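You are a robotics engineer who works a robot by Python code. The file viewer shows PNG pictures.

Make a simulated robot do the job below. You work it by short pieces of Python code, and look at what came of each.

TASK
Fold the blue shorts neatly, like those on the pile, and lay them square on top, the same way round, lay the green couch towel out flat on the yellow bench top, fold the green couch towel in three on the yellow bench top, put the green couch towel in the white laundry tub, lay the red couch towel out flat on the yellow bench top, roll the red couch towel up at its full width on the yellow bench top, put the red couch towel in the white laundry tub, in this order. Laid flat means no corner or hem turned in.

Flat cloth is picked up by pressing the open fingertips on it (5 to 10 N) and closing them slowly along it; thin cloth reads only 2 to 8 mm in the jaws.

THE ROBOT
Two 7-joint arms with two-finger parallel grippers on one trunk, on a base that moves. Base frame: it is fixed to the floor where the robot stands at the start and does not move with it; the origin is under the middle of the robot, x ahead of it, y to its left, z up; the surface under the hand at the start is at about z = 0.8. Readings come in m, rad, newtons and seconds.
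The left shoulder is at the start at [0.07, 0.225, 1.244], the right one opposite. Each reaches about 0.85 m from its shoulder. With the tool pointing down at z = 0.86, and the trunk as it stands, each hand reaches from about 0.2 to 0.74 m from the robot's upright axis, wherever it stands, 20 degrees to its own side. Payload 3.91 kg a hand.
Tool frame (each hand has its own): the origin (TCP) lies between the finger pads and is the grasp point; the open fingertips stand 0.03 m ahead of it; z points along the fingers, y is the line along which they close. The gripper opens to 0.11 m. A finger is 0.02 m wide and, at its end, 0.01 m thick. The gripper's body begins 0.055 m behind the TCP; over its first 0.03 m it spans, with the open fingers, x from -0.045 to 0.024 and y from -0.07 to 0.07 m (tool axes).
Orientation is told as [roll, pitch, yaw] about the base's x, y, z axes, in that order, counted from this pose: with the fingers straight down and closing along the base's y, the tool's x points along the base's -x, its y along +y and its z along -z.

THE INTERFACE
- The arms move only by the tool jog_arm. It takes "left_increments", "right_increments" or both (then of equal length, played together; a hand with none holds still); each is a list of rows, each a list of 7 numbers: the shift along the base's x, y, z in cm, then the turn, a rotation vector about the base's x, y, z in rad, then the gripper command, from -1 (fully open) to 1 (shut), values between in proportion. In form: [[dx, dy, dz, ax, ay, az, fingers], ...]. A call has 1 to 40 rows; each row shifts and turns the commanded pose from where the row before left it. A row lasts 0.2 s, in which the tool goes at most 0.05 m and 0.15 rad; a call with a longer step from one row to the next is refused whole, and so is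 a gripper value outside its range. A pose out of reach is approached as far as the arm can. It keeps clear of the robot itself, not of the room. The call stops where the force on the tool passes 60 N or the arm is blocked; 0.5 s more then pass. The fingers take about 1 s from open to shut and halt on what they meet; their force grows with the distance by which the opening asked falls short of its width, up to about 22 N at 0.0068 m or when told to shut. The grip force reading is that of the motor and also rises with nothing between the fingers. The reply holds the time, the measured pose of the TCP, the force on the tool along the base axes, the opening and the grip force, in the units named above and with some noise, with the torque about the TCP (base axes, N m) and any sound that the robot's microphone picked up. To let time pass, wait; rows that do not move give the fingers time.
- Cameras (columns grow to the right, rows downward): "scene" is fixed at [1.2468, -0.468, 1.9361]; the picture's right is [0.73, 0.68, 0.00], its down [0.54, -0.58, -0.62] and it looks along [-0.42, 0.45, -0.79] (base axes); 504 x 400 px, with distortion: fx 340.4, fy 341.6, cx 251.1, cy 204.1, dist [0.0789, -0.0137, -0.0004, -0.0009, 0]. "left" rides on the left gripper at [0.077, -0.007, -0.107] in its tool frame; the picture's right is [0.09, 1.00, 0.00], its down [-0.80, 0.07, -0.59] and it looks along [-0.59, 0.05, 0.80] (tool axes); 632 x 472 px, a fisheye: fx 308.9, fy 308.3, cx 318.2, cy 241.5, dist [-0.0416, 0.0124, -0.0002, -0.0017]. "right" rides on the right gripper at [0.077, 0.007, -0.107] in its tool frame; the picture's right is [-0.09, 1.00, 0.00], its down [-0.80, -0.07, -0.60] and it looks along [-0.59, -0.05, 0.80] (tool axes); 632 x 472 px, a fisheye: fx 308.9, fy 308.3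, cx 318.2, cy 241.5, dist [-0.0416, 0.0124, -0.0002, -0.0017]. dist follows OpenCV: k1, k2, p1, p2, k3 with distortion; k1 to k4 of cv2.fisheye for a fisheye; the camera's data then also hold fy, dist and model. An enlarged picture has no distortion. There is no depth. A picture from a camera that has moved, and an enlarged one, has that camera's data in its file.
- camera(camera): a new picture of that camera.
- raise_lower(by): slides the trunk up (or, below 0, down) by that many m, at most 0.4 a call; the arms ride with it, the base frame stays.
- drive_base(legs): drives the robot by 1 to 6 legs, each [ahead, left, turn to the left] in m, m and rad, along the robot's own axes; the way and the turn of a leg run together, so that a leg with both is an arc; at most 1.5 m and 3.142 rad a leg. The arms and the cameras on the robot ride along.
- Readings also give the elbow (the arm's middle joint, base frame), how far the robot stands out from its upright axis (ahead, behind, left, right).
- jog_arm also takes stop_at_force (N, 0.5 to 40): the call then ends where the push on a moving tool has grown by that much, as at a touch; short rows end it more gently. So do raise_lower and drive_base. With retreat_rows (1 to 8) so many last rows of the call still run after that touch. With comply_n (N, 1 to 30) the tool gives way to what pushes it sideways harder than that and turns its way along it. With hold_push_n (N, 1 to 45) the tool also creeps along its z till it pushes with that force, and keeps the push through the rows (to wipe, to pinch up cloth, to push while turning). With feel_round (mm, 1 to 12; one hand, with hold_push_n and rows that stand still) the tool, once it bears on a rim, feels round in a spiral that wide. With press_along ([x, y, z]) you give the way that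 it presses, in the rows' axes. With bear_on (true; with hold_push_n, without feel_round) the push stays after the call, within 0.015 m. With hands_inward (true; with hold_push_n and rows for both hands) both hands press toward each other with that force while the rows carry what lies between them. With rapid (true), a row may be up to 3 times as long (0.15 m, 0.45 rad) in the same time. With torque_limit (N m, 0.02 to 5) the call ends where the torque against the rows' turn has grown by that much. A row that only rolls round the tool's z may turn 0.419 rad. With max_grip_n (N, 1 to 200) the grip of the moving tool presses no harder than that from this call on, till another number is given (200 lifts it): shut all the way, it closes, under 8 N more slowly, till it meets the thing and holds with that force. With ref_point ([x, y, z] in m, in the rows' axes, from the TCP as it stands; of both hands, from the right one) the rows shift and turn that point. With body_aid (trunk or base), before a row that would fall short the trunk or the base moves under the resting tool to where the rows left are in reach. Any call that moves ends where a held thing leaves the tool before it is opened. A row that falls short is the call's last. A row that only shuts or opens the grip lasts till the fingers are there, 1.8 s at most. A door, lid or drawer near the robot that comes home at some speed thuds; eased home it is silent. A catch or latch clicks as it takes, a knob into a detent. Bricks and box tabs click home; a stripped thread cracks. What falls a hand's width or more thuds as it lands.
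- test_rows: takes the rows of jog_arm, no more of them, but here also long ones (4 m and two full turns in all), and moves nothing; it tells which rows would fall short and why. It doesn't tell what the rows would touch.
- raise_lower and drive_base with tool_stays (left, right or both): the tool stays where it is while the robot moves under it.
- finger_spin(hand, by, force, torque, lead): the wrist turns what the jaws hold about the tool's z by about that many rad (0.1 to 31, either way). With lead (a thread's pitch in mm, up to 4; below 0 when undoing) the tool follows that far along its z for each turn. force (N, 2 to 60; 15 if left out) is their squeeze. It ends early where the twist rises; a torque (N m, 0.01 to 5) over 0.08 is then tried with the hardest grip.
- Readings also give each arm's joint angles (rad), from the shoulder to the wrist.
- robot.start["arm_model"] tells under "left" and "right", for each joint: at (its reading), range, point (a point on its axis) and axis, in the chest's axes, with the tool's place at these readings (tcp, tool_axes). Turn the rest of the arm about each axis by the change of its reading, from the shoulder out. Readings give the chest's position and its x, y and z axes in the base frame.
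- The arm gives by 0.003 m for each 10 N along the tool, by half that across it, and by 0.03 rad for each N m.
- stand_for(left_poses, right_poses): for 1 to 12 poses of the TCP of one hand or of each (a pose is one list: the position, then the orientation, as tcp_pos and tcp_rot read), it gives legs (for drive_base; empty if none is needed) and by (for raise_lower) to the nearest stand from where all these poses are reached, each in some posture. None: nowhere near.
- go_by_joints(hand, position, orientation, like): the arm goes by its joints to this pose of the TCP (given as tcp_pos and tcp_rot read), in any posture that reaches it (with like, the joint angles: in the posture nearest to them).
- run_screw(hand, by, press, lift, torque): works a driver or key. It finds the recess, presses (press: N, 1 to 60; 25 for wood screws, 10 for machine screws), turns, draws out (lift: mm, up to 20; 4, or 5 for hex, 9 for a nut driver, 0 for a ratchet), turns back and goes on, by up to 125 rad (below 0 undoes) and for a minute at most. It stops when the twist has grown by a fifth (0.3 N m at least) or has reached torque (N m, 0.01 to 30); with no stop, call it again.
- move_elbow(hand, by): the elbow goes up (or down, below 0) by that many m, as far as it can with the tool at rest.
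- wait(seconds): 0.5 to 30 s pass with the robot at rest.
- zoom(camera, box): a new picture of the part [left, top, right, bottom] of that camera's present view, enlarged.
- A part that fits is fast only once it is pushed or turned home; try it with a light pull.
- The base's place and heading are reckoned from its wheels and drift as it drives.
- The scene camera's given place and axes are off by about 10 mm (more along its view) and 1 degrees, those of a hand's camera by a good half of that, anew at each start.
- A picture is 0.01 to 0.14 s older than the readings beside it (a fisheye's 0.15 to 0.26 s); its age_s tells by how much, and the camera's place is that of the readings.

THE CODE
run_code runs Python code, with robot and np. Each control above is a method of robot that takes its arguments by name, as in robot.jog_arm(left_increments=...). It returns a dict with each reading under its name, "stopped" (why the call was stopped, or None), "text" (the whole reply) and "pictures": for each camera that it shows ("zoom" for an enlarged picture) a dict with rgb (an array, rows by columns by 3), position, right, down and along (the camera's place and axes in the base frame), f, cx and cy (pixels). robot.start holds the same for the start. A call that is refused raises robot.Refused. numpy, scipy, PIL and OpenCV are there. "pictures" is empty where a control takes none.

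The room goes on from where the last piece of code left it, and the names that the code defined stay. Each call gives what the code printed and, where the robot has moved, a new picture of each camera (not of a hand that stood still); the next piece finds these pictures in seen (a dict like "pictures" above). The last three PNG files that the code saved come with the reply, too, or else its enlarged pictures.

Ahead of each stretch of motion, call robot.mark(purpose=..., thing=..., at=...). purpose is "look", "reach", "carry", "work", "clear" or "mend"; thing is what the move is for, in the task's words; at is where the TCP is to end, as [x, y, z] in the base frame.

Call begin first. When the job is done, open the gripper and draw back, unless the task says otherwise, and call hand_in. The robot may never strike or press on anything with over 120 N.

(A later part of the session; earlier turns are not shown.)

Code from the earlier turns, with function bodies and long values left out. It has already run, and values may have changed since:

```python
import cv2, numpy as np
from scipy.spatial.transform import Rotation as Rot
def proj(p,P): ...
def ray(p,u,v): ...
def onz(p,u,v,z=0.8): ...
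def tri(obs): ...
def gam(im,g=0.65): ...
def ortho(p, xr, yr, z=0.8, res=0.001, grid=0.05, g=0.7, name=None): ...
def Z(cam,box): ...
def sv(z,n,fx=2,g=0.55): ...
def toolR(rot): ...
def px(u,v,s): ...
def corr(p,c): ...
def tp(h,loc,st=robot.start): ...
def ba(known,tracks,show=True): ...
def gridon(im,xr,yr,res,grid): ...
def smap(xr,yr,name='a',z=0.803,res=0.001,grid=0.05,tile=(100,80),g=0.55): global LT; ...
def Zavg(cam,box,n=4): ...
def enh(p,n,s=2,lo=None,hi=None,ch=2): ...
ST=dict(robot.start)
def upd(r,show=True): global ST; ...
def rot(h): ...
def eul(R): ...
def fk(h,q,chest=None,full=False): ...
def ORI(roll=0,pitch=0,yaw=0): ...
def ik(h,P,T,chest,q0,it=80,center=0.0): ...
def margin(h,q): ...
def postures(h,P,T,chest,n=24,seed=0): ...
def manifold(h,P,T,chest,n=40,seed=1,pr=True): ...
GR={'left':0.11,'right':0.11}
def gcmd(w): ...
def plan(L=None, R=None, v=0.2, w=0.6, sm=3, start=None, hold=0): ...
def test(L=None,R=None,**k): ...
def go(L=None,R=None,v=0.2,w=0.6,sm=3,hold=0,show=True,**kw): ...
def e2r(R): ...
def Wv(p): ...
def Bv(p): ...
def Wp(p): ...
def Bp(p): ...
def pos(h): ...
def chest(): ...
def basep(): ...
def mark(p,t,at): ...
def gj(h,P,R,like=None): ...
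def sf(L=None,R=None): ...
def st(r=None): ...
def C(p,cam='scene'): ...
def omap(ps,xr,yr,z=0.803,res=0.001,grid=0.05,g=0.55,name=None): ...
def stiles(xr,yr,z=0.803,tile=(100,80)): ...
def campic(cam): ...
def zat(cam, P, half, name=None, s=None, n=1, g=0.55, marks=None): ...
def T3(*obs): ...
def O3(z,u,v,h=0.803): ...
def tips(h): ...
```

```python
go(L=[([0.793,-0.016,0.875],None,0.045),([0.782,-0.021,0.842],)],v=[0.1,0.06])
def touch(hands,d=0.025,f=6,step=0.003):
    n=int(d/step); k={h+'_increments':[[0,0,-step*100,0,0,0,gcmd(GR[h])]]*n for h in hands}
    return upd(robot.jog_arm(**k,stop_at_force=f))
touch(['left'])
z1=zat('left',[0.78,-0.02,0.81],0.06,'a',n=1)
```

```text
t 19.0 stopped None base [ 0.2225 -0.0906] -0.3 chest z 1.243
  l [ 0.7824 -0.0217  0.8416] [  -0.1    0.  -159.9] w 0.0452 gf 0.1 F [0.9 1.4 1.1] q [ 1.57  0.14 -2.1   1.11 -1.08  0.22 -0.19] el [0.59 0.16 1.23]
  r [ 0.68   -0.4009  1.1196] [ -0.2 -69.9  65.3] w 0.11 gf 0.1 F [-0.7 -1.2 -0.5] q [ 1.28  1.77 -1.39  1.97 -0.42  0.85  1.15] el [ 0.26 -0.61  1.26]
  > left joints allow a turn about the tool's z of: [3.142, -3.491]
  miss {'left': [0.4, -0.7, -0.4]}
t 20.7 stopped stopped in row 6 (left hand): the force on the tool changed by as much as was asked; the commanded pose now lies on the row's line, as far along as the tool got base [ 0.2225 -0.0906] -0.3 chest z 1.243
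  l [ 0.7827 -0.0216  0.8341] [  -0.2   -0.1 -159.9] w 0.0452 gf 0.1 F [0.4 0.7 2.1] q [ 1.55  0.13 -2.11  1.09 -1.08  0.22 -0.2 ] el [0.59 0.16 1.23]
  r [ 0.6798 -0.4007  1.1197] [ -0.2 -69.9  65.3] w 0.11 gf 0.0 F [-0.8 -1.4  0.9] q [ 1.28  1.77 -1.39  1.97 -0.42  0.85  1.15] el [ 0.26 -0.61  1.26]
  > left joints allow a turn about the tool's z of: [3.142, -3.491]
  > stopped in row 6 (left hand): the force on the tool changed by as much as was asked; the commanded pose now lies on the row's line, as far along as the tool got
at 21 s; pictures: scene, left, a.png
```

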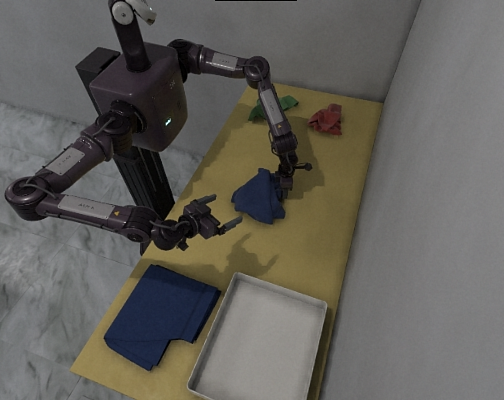

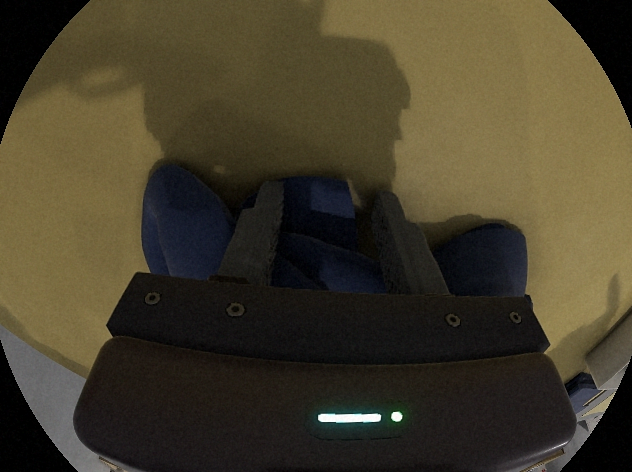

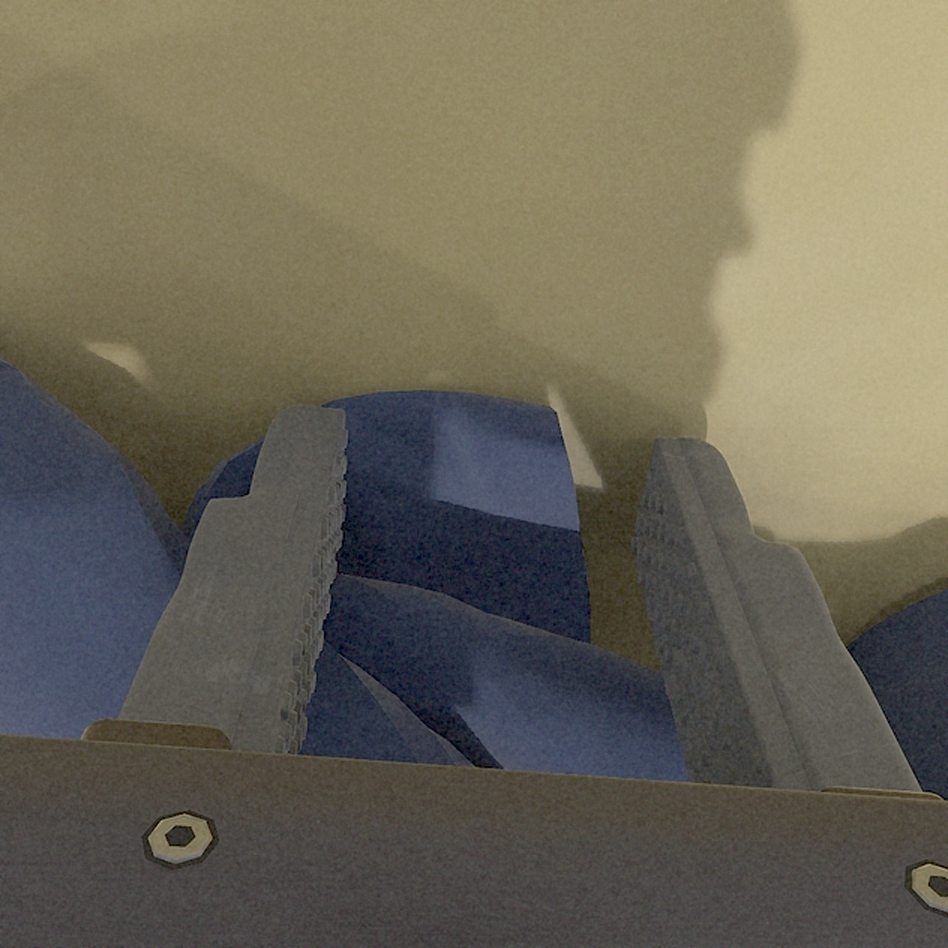

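```python
z2=zat('scene',[0.78,-0.03,0.83],0.11,'b')
for uv in [(340,575),(430,595),(520,628),(660,670)]:
    print([np.round((O3(z1,*uv,h)-pos('left'))@rot('left'),4).tolist() for h in (0.83,0.845)])
```

```text
[[-0.0025, -0.02, 0.0042], [0.0079, -0.0187, -0.0108]]
[[-0.0047, -0.0078, 0.0041], [0.0061, -0.0082, -0.0109]]
[[-0.0091, 0.0049, 0.0041], [0.0022, 0.0028, -0.0109]]
[[-0.0147, 0.0257, 0.004], [-0.0026, 0.0207, -0.011]]
at 21 s; pictures: b.png
```

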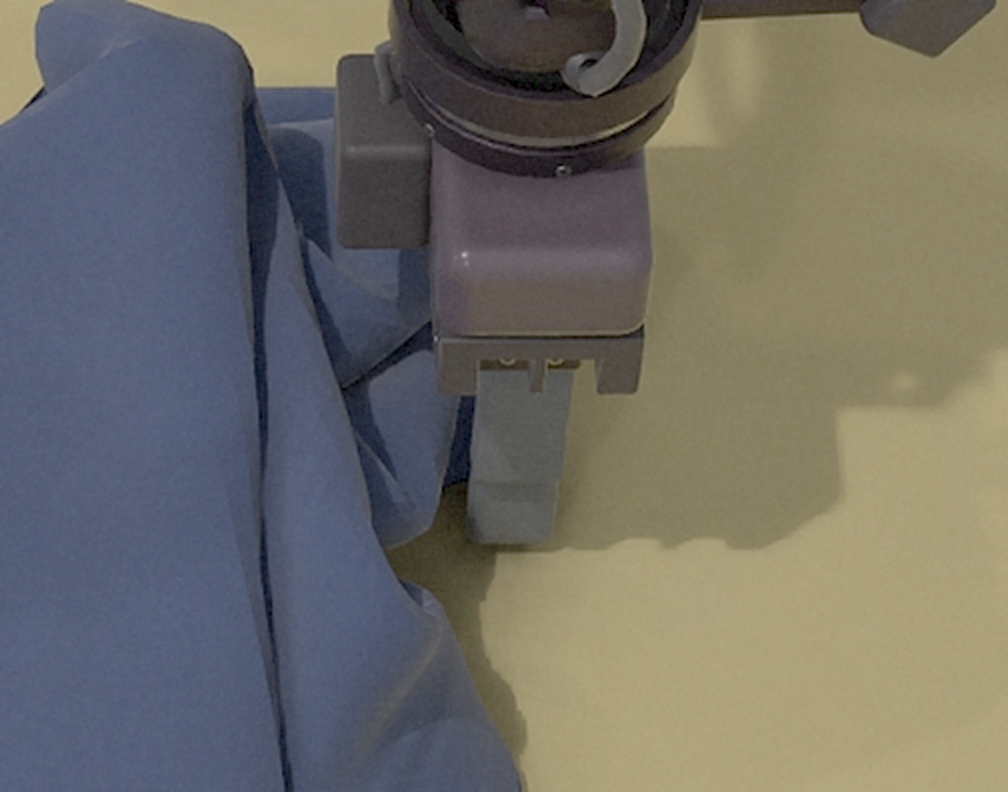

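```python
def pinch(hands,f=7,n=8,pre=2,post=3):
    k={}
    for h in hands:
        ws=[GR[h]]*pre+list(np.linspace(GR[h],0,n+1)[1:])+[0]*post
        k[h+'_increments']=[[0,0,0,0,0,0,gcmd(w)] for w in ws]; GR[h]=0.0
    return upd(robot.jog_arm(**k,hold_push_n=f))
pinch(['left'])
z1=zat('left',[0.78,-0.02,0.81],0.06,'a',n=1)
```

```text
t 23.7 stopped None base [ 0.2225 -0.0906] -0.3 chest z 1.243
  l [ 0.7831 -0.0216  0.8335] [  -0.1   -0.1 -159.9] w 0.0109 gf 20.5 F [-0.8  1.   6.5] q [ 1.55  0.13 -2.11  1.08 -1.07  0.22 -0.21] el [0.59 0.16 1.23]
  r [ 0.6796 -0.4006  1.1199] [ -0.3 -69.9  65.4] w 0.11 gf 0.0 F [-0.5 -1.5  0. ] q [ 1.28  1.77 -1.39  1.97 -0.42  0.85  1.15] el [ 0.26 -0.61  1.26]
  > left_mean force: [-0.96, 1.23, 6.46]
  > right_mean force: [-0.16, -1.54, 0.6]
  > left joints allow a turn about the tool's z of: [3.142, -3.491]
at 24 s; pictures: scene, left, a.png
```

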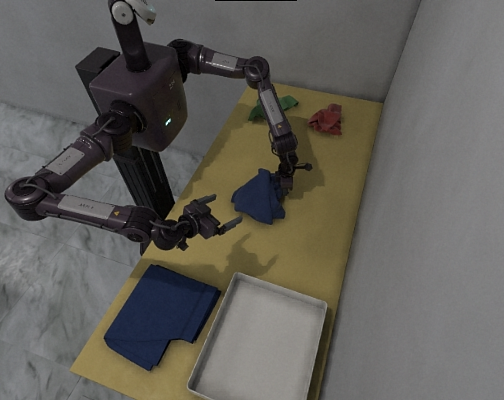

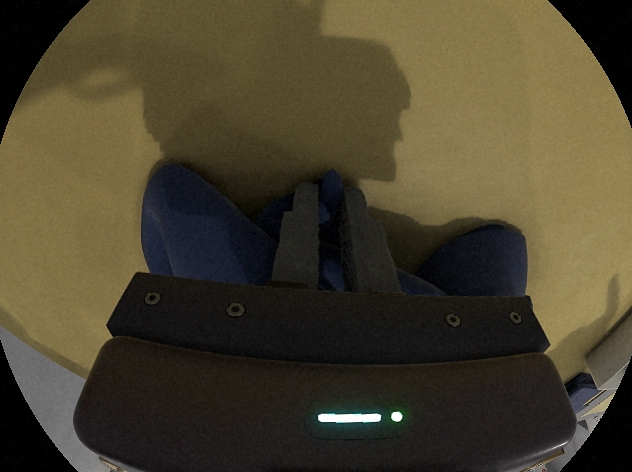

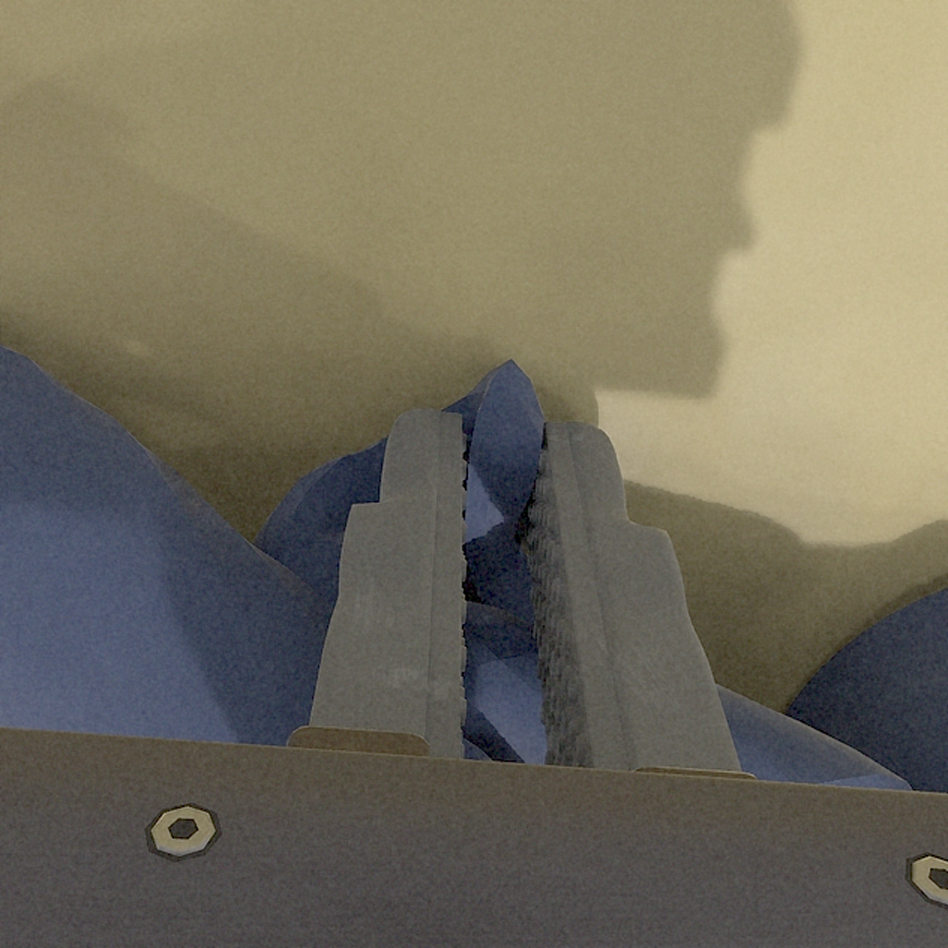

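```python
Lp=[([0.80,-0.02,0.93],ORI(0,0,-155)),([0.78,0.0,1.1],ORI(0,-15,-120)),([0.75,0.03,1.26],ORI(0,-45,-85))]
test(L=Lp,v=0.15)
manifold('left',[0.75,0.03,1.26],ORI(0,-45,-85),chest());
```

```text
18 rows: every row is in reach
   [ 1.84  0.82 -1.25  1.48 -1.45  0.66  1.01] m 0.02 el [0.5  0.34 1.31]
   [-1.13  2.29  1.62  1.53 -1.26  0.78  1.09] m 0.02 el [0.48 0.34 1.34]
   [ 2.13  0.86 -1.7   1.56 -1.12  0.85  1.16] m 0.34 el [0.47 0.34 1.35]
   [-0.88  2.28  1.25  1.59 -0.97  0.91  1.25] m 0.27 el [0.46 0.34 1.37]
   [ 2.57  0.77 -2.39  1.67 -0.42  1.02  1.56] m 0.18 el [0.43 0.33 1.43]
   [-0.52  2.41  0.64  1.68 -0.26  1.04  1.66] m 0.16 el [0.42 0.32 1.44]
   [-0.42  2.55  0.37  1.68  0.2   1.04  1.93] m 0.02 el [0.41 0.29 1.47]
at 24 s; pictures: scene
```

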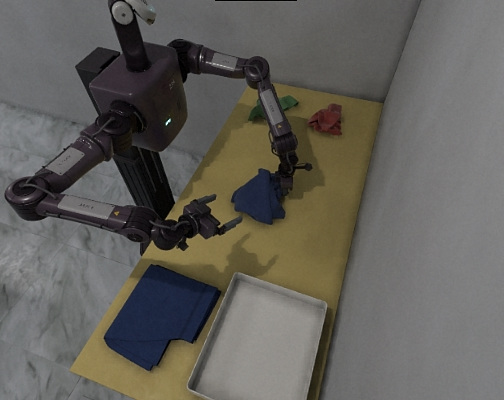

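```python
mark('work','blue shorts',[0.75,0.03,1.45])
go(L=Lp,v=0.15)
if ST['left_grip_width']>0.002: upd(robot.raise_lower(by=0.19))
z2=zat('scene',[0.75,0.03,1.12],0.42,'b')
```

```text
t 27.8 stopped None base [ 0.2225 -0.0906] -0.3 chest z 1.2431
  l [0.7497 0.0303 1.2574] [  0.1 -44.7 -85.1] w 0.0107 gf 20.3 F [ 0.7  0.3 -3.3] q [ 2.1   0.87 -1.65  1.58 -1.16  0.82  1.17] el [0.47 0.35 1.35]
  r [ 0.6801 -0.4005  1.1196] [ -0.2 -69.9  65.3] w 0.11 gf 0.1 F [-1.7 -0.8 -0.8] q [ 1.28  1.77 -1.39  1.97 -0.42  0.85  1.15] el [ 0.26 -0.61  1.26]
  > left joints allow a turn about the tool's z of: [4.712, -1.92]
  miss {'left': [-0.3, 0.3, -2.6]}
t 30.7 stopped None base [ 0.2225 -0.0906] -0.3 chest z 1.4323
  l [0.7505 0.0302 1.4463] [  0.1 -44.7 -85.1] w 0.0107 gf 20.2 F [-0.4  0.5 -3.3] q [ 2.11  0.87 -1.65  1.58 -1.15  0.82  1.17] el [0.47 0.35 1.54]
  r [ 0.681  -0.4006  1.3088] [ -0.2 -69.9  65.3] w 0.11 gf 0.0 F [-1.3 -1.4  0.9] q [ 1.28  1.77 -1.39  1.97 -0.42  0.86  1.15] el [ 0.26 -0.61  1.45]
at 31 s; pictures: scene, right, left, b.png
```

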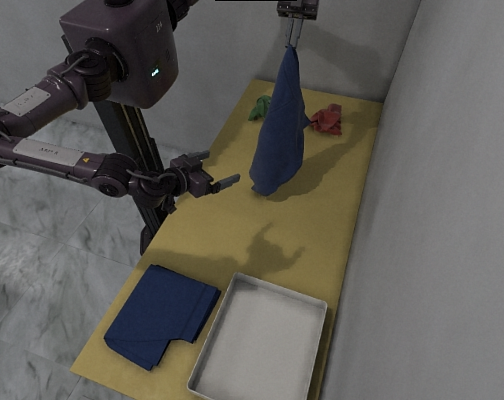

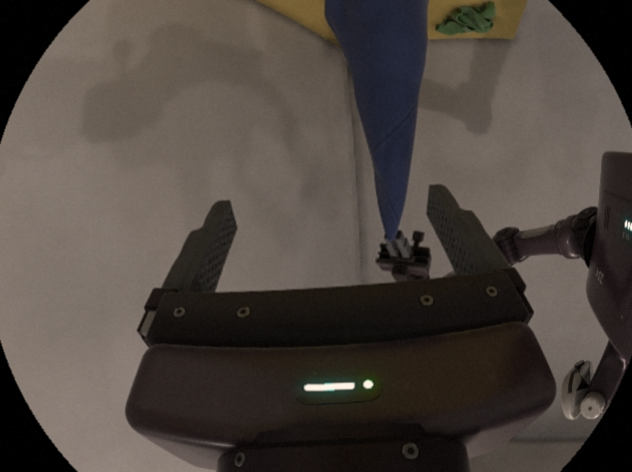

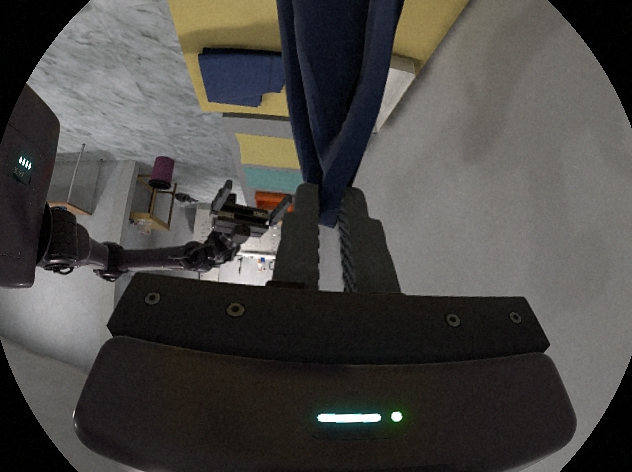

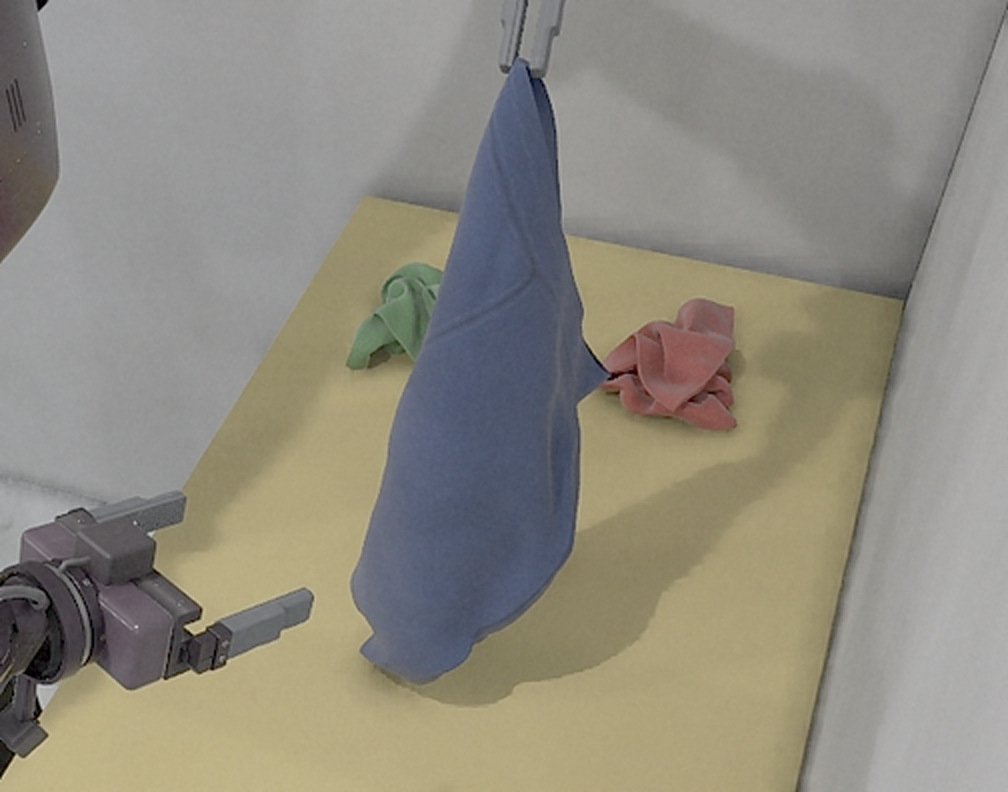

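```python
z1=C(Zavg('left',[230,0,450,230],2),'left'); z1['s']=1.6; enh(z1,'a',1.6)
z2=C(Zavg('scene',[235,85,345,185],3)); z2['s']=2.2; enh(z2,'b',2.2)
z3=C(Zavg('right',[280,0,480,200],2),'right'); z3['s']=1.6; enh(z3,'c',1.6)
```

```text
at 35 s; pictures: a.png, b.png, c.png
```

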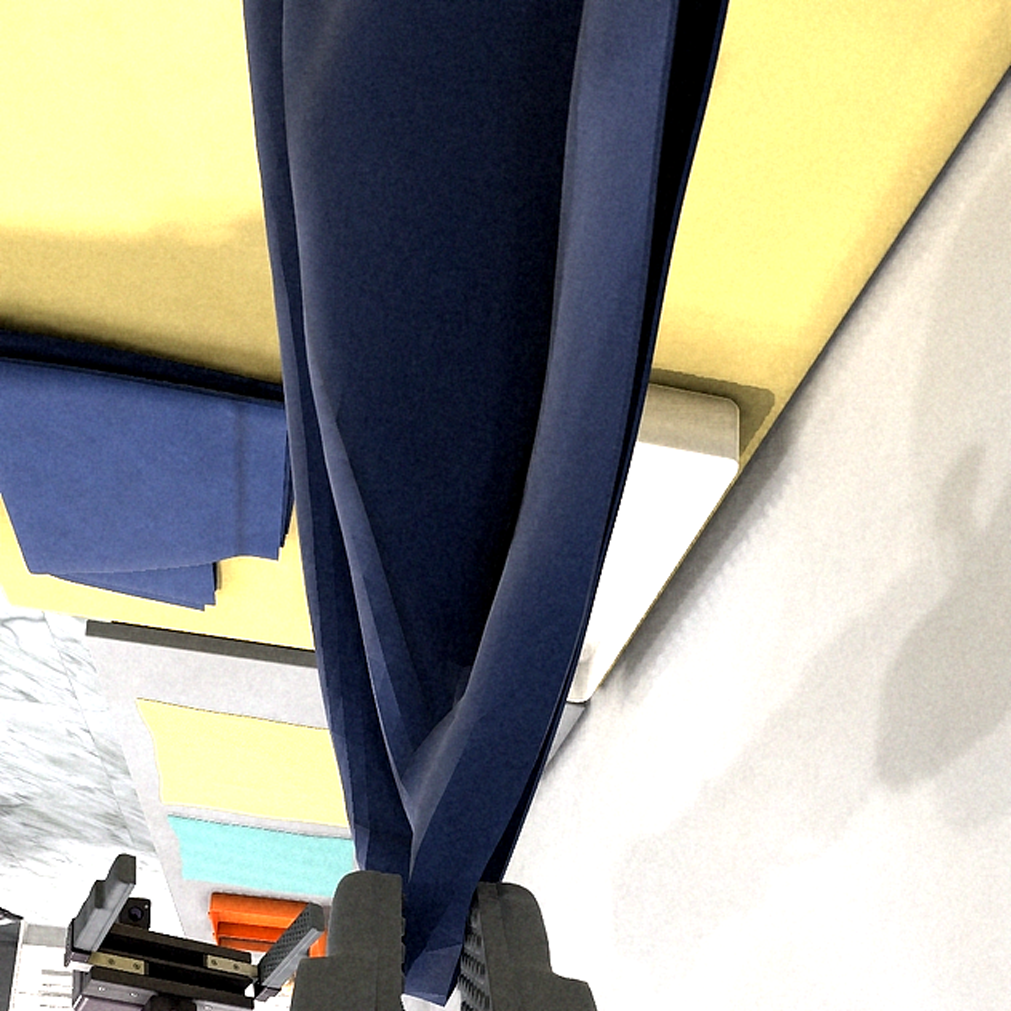

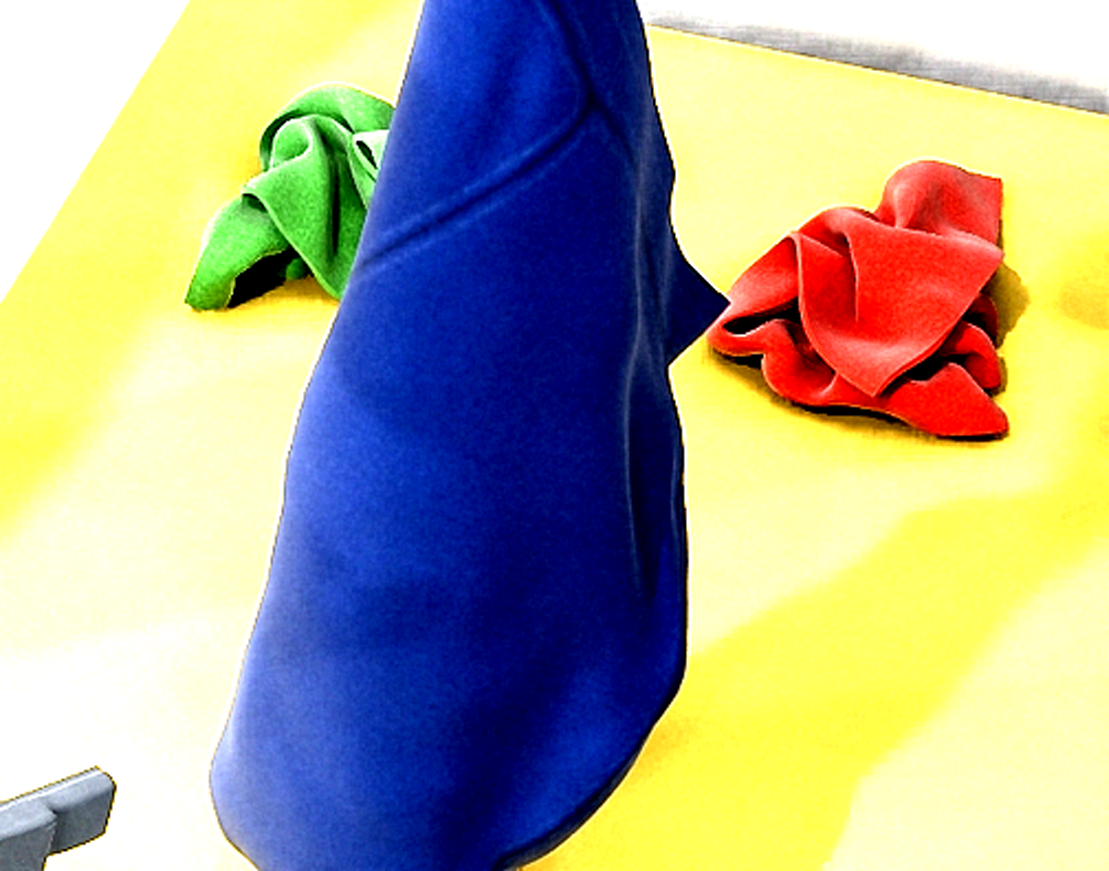

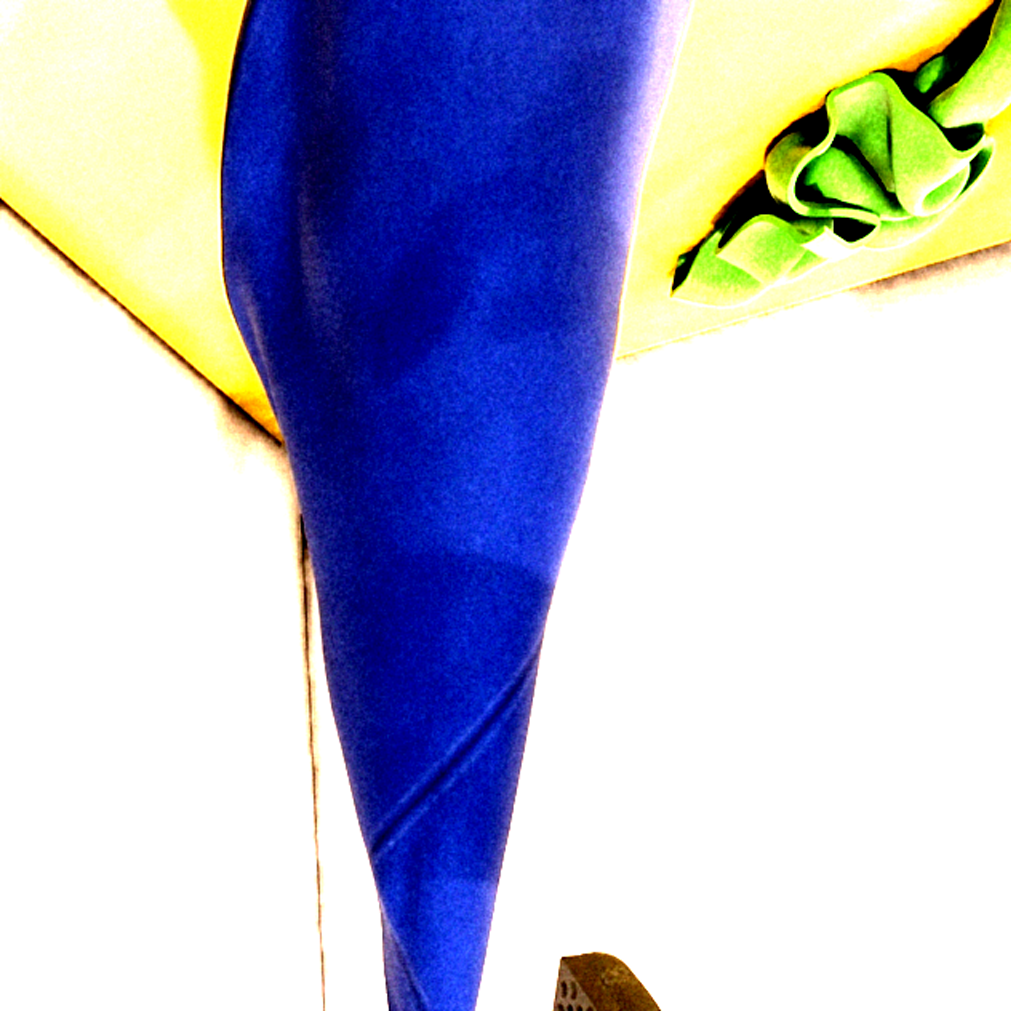

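```python
tip=pos('left')+rot('left')[:,2]*0.03; print(tip)
for h in (1.12,1.08,1.05,1.0,0.95):
    X=O3(z2,728,300,h); print(X,np.linalg.norm(X-tip), O3(z2,672,200,h+0.04))
z4=zat('scene',[0.78,0.03,1.2],0.2,None,n=3); enh(z4,'a',2)
z5=zat('scene',[0.74,0.0,0.92],0.2,None,n=3); sv(z5,'b',2,0.45)
```

```text
[0.7524 0.0092 1.425 ]
[0.821  0.0923 1.12  ] 0.3234519859726829 [0.7907 0.0976 1.16  ]
[0.8136 0.1414 1.08  ] 0.3744780766537321 [0.7814 0.1495 1.12  ]
[0.8081 0.1783 1.05  ] 0.41507326893643537 [0.7744 0.1884 1.09  ]
[0.7988 0.2397 1.    ] 0.48567685034620695 [0.7628 0.2532 1.04  ]
[0.7895 0.3011 0.95  ] 0.5587472070350149 [0.7511 0.3181 0.99  ]
at 35 s; pictures: a.png, b.png
```

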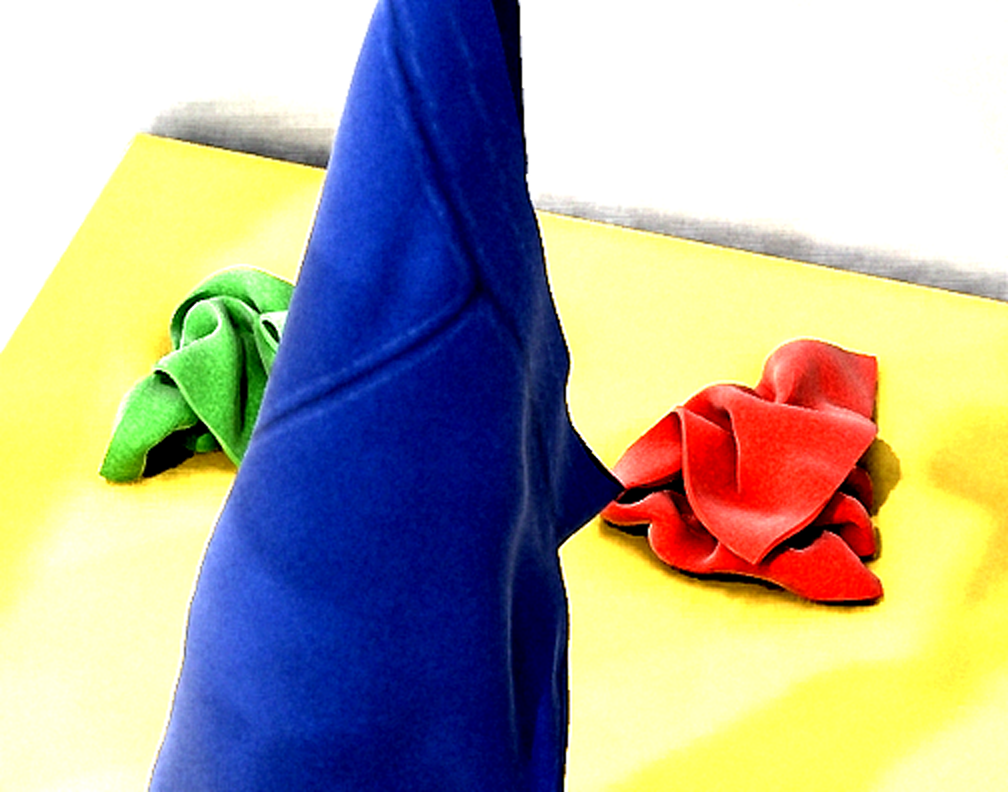

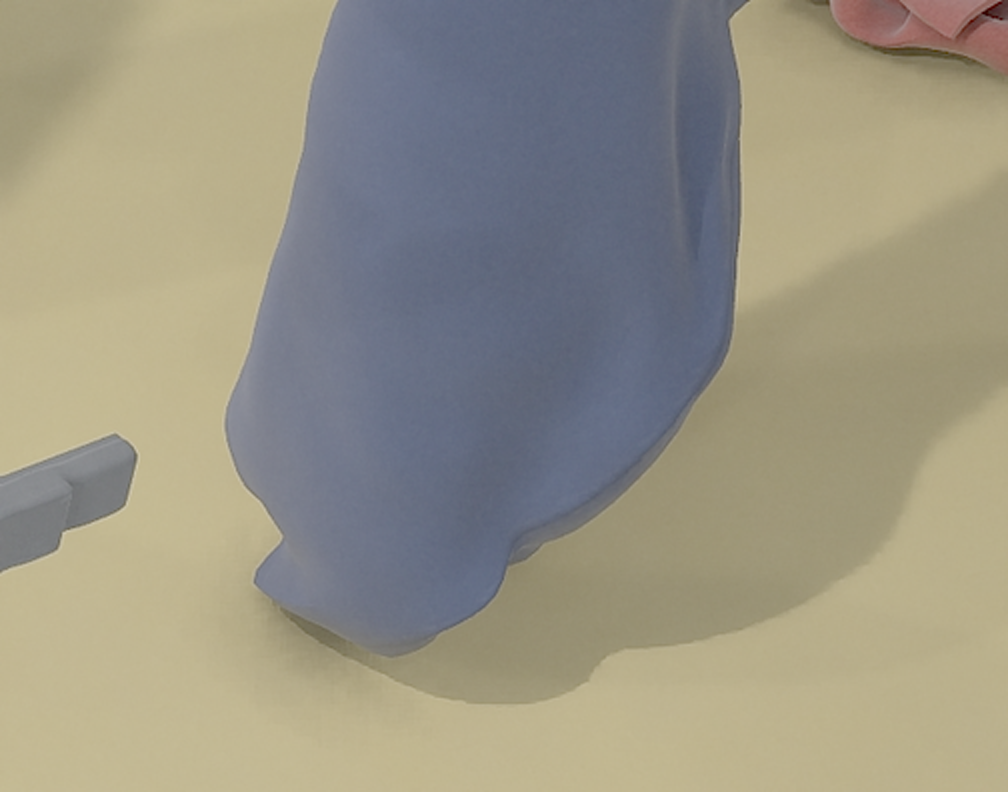

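```python
def rz(R,deg): return R@Rot.from_euler('z',deg,degrees=True).as_matrix()
RL0=ORI(0,-45,-85)
Lp=[([0.74,0.05,1.50],rz(RL0,25)),([0.72,0.10,1.51],rz(RL0,150))]
Rp=[([0.68,-0.37,1.28],),([0.69,-0.27,1.17],ORI(0,-75,80),0.07)]
r=test(L=Lp,R=Rp,v=0.12,w=0.5)
if 'every row is in reach' in r['text'] and 'short' not in r['text']:
    mark('work','blue shorts',[0.72,0.10,1.51]); go(L=Lp,R=Rp,v=0.12,w=0.5,hold=3)
    z2=zat('scene',[0.72,0.05,1.15],0.36,'b',g=0.45)
```

```text
29 rows: every row is in reach
t 42.4 stopped None base [ 0.2225 -0.0906] -0.3 chest z 1.433
  l [0.7183 0.1005 1.5096] [ 26.5  37.5 133.9] w 0.0099 gf 19.2 F [-0.5 -0.3 -2.3] q [ 2.61  0.91 -2.16  1.58 -1.04  1.14 -1.46] el [0.4  0.36 1.6 ]
  r [ 0.6895 -0.2687  1.1711] [  0.1 -74.9  79.8] w 0.071 gf 0.1 F [-1.  -1.6 -0.4] q [ 1.07  1.33 -1.56  1.82 -0.22  0.79  0.92] el [ 0.37 -0.6   1.39]
  > left_mean force: [-0.05, -0.54, -2.51]
  > right_mean force: [-0.17, -1.91, -0.42]
  > left joints allow a turn about the tool's z of: [1.745, -4.538]
  > right joints allow a turn about the tool's z of: [2.094, -4.014]
  miss {'left': [-1.7, 0.5, -0.4], 'right': [-0.5, 1.3, 1.1]}
at 42 s; pictures: scene, right, left, b.png
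```

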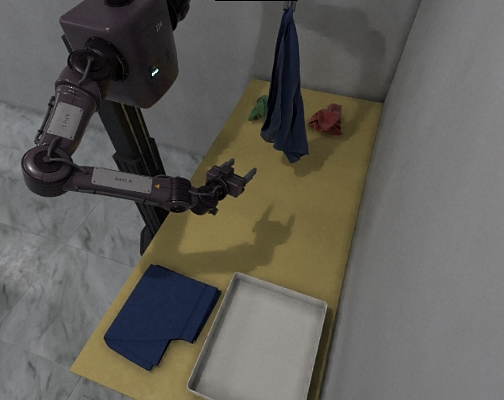

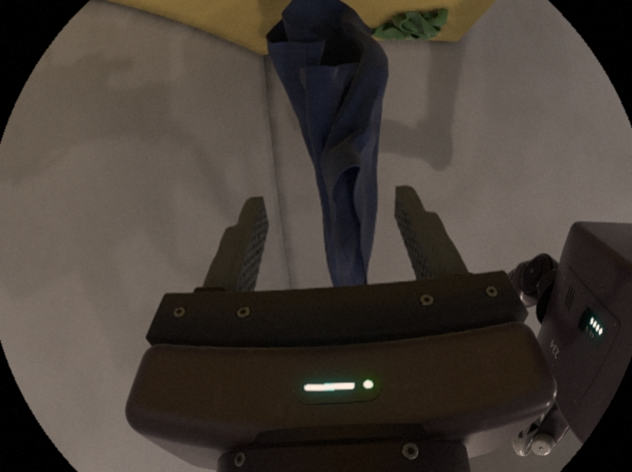

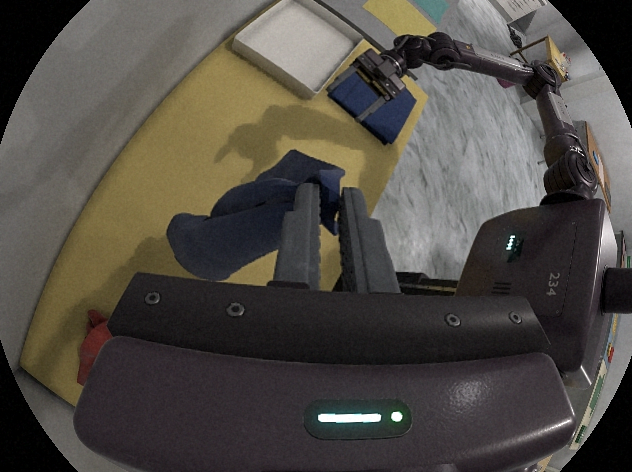

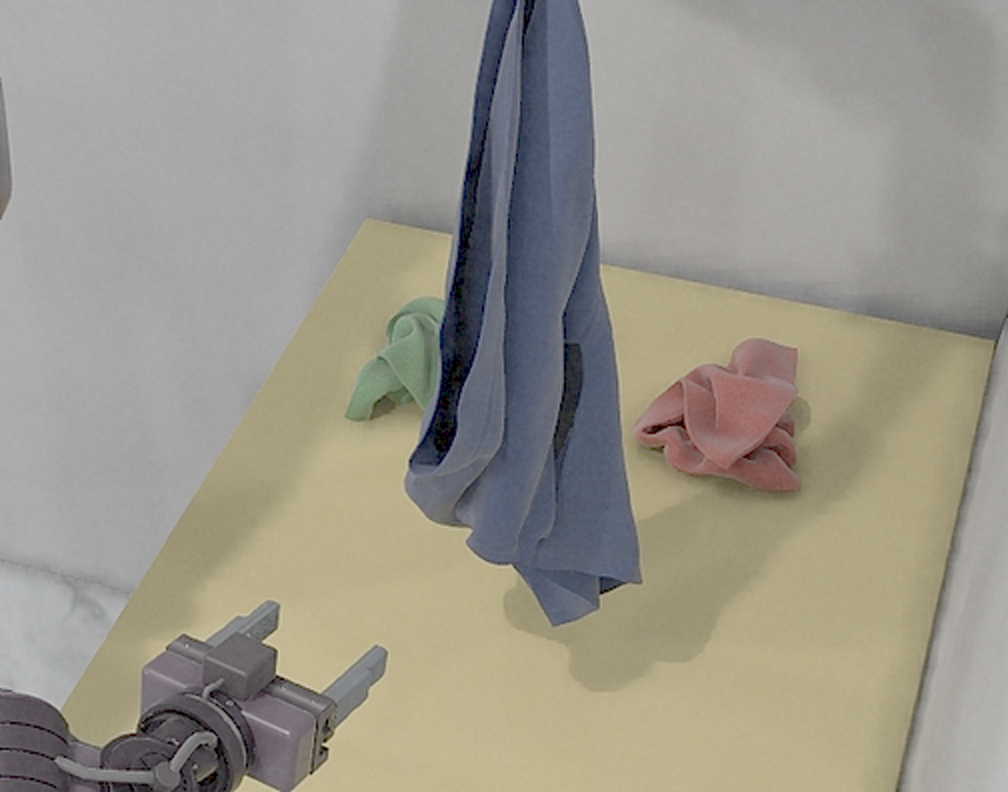

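```python
z1=zat('right',[0.69,-0.03,1.15],0.11,'a',n=3,g=0.4)
z2=zat('scene',[0.69,-0.03,1.15],0.11,'b',n=3,g=0.42)
z3=C(Zavg('right',[230,0,440,180],2),'right'); z3['s']=1.5; sv(z3,'c',1.5,0.4)
```

```text
at 44 s; pictures: a.png, b.png, c.png
```

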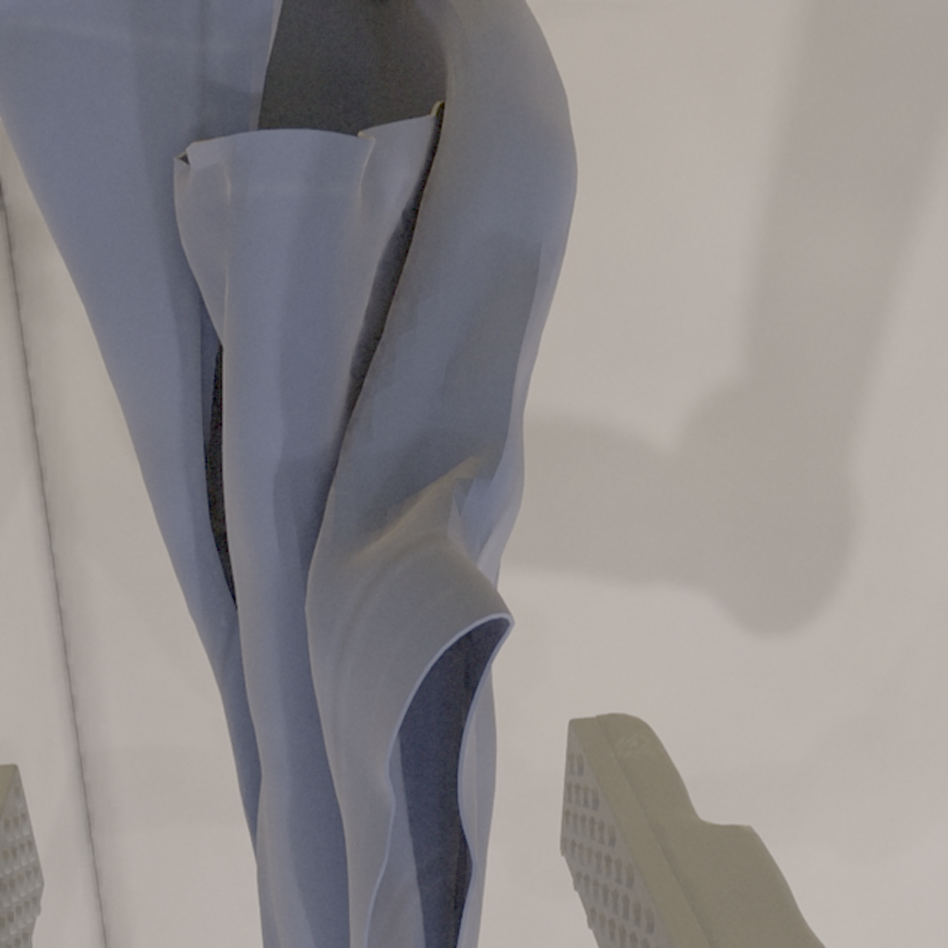

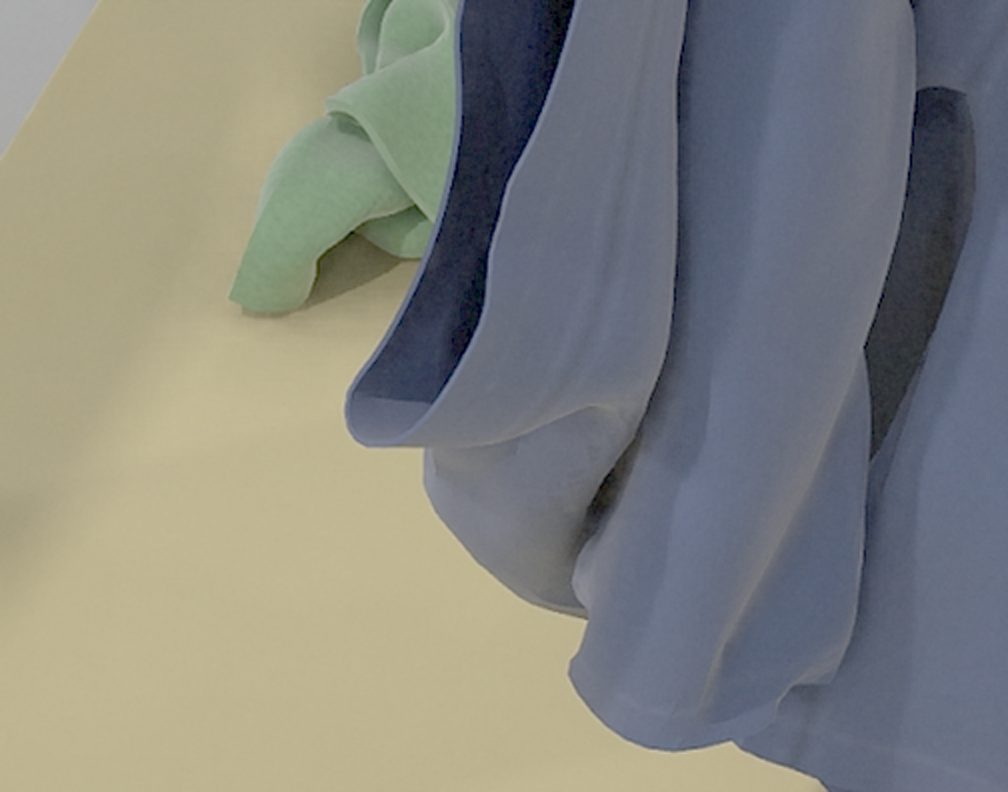

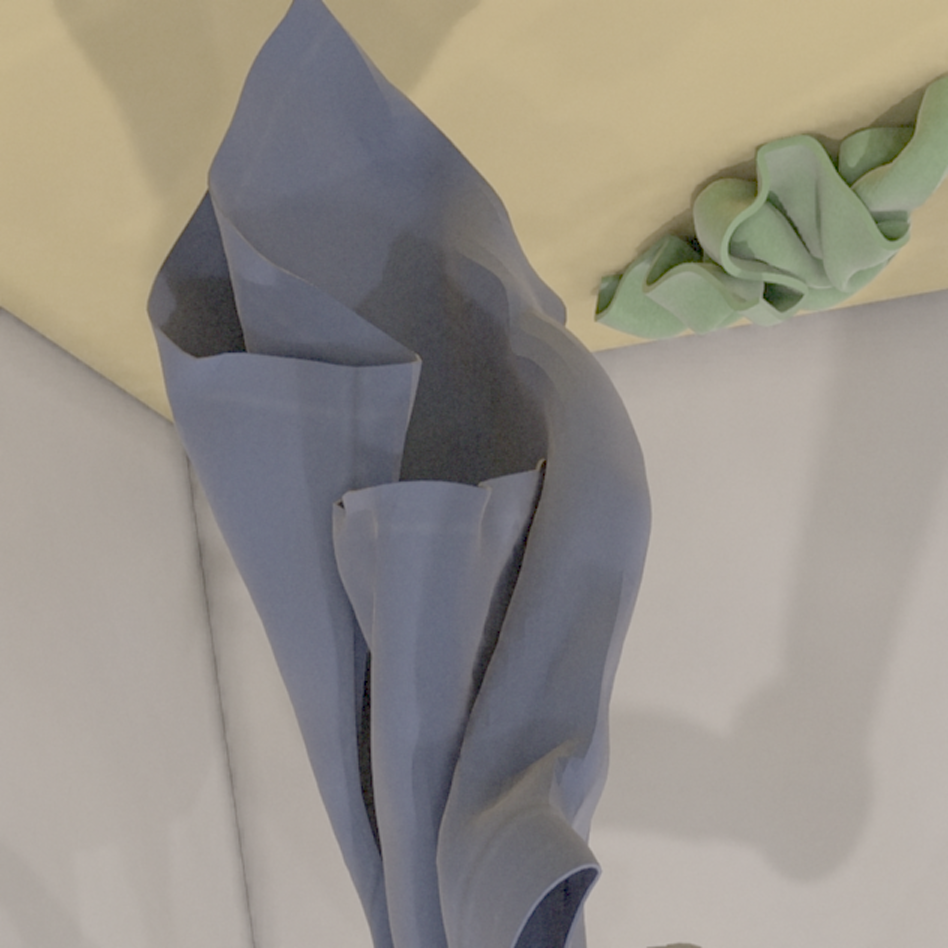

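```python
def curve3(za,pa,zb,pb):
    # match points of polyline pa (picture za) on polyline pb (picture zb)
    pb=np.array(pb,float); t=np.linspace(0,len(pb)-1,120); q=np.stack([np.interp(t,range(len(pb)),pb[:,i]) for i in(0,1)],1); out=[]
    for a in pa:
        c=[tri([(za,*px(*a,za['s'])),(zb,*px(*b,zb['s']))]) for b in q]; i=np.argmin([x[1][0] for x in c])
        print(a,np.round(q[i]),c[i][0],round(c[i][1][0]*1000,1)); out.append(c[i][0])
    return np.array(out)
K=T3((z1,508,618),(z2,355,438))
e1=curve3(z1,[(470,628),(425,675),(392,750),(392,820),(368,940)],z2,[(355,438),(395,440),(440,395),(483,320),(492,240),(510,180),(545,105),(577,0)])
e2=curve3(z1,[(512,630),(485,675),(462,760),(472,870),(455,945)],z2,[(355,438),(345,405),(385,335),(430,250),(455,160),(460,0)])
e3=curve3(z1,[(480,575),(450,535),(455,485)],z2,[(370,447),(450,447),(520,435),(600,405),(630,420)])
print(pos('left')+rot('left')[:,2]*0.03)
```

```text
[ 0.6671 -0.0696  1.1623] miss mm [0.1 0.1]
(470, 628) [491. 245.] [ 0.6787 -0.0067  1.1727] 0.0
(425, 675) [483. 320.] [ 0.6894 -0.042   1.1803] 1.0
(392, 750) [483. 320.] [ 0.6967 -0.0617  1.197 ] 2.1
(392, 820) [432. 403.] [ 0.6958 -0.0998  1.2051] 0.1
(368, 940) [395. 440.] [ 0.6992 -0.134   1.2234] 0.0
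(512, 630) [351. 426.] [ 0.6662 -0.0692  1.1654] 0.0
(485, 675) [355. 438.] [ 0.6723 -0.0826  1.1741] 0.5
(462, 760) [355. 438.] [ 0.6783 -0.1005  1.1907] 0.0
(472, 870) [457.  81.] [ 0.6792 -0.0358  1.24  ] 0.0
(455, 945) [458.  54.] [ 0.6842 -0.0503  1.2585] 0.1
(480, 575) [400. 447.] [ 0.6741 -0.0584  1.1524] 0.1
(450, 535) [451. 447.] [ 0.6819 -0.0441  1.143 ] 0.1
(455, 485) [467. 444.] [ 0.6809 -0.0288  1.1311] 0.0
[0.72   0.0795 1.4883]
at 44 s; pictures: none, as the robot has not moved
```

```python
RR=ORI(0,-57,68); zz=RR[:,2]; up=-RR[:,0]
G=K+0.004*zz+0.013*up+np.array([0.004,0,0]); print(G)
r=test(R=[(G-0.065*zz,RR,0.06),(G,)])
mark('reach','blue shorts',G); go(R=[(G-0.065*zz,RR,0.06)],v=0.15)
z1=zat('right',K,0.06,'a',n=2,g=0.4,marks=[K])
z2=zat('scene',K,0.11,'b',n=2,g=0.42,marks=[K]+tips('right'))
```

```text
[ 0.6751 -0.0599  1.171 ]
8 rows: every row is in reach
t 46.6 stopped None base [ 0.2225 -0.0906] -0.3 chest z 1.4328
  l [0.7176 0.101  1.5094] [ 26.6  37.5 133.9] w 0.0099 gf 18.7 F [-0.6 -0.6 -1.9] q [ 2.61  0.92 -2.16  1.58 -1.04  1.14 -1.45] el [0.4  0.36 1.6 ]
  r [ 0.6543 -0.1104  1.2068] [ -0.6 -57.1  68.4] w 0.059 gf 0.0 F [-1.5 -2.   0.7] q [ 1.23  1.09 -1.51  2.24 -0.47 -0.11  1.3 ] el [ 0.44 -0.57  1.38]
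  > right joints allow a turn about the tool's z of: [1.745, -4.363]
  miss {'right': [-0.4, 0.1, 0.4]}
at 47 s; pictures: scene, right, a.png, b.png
```

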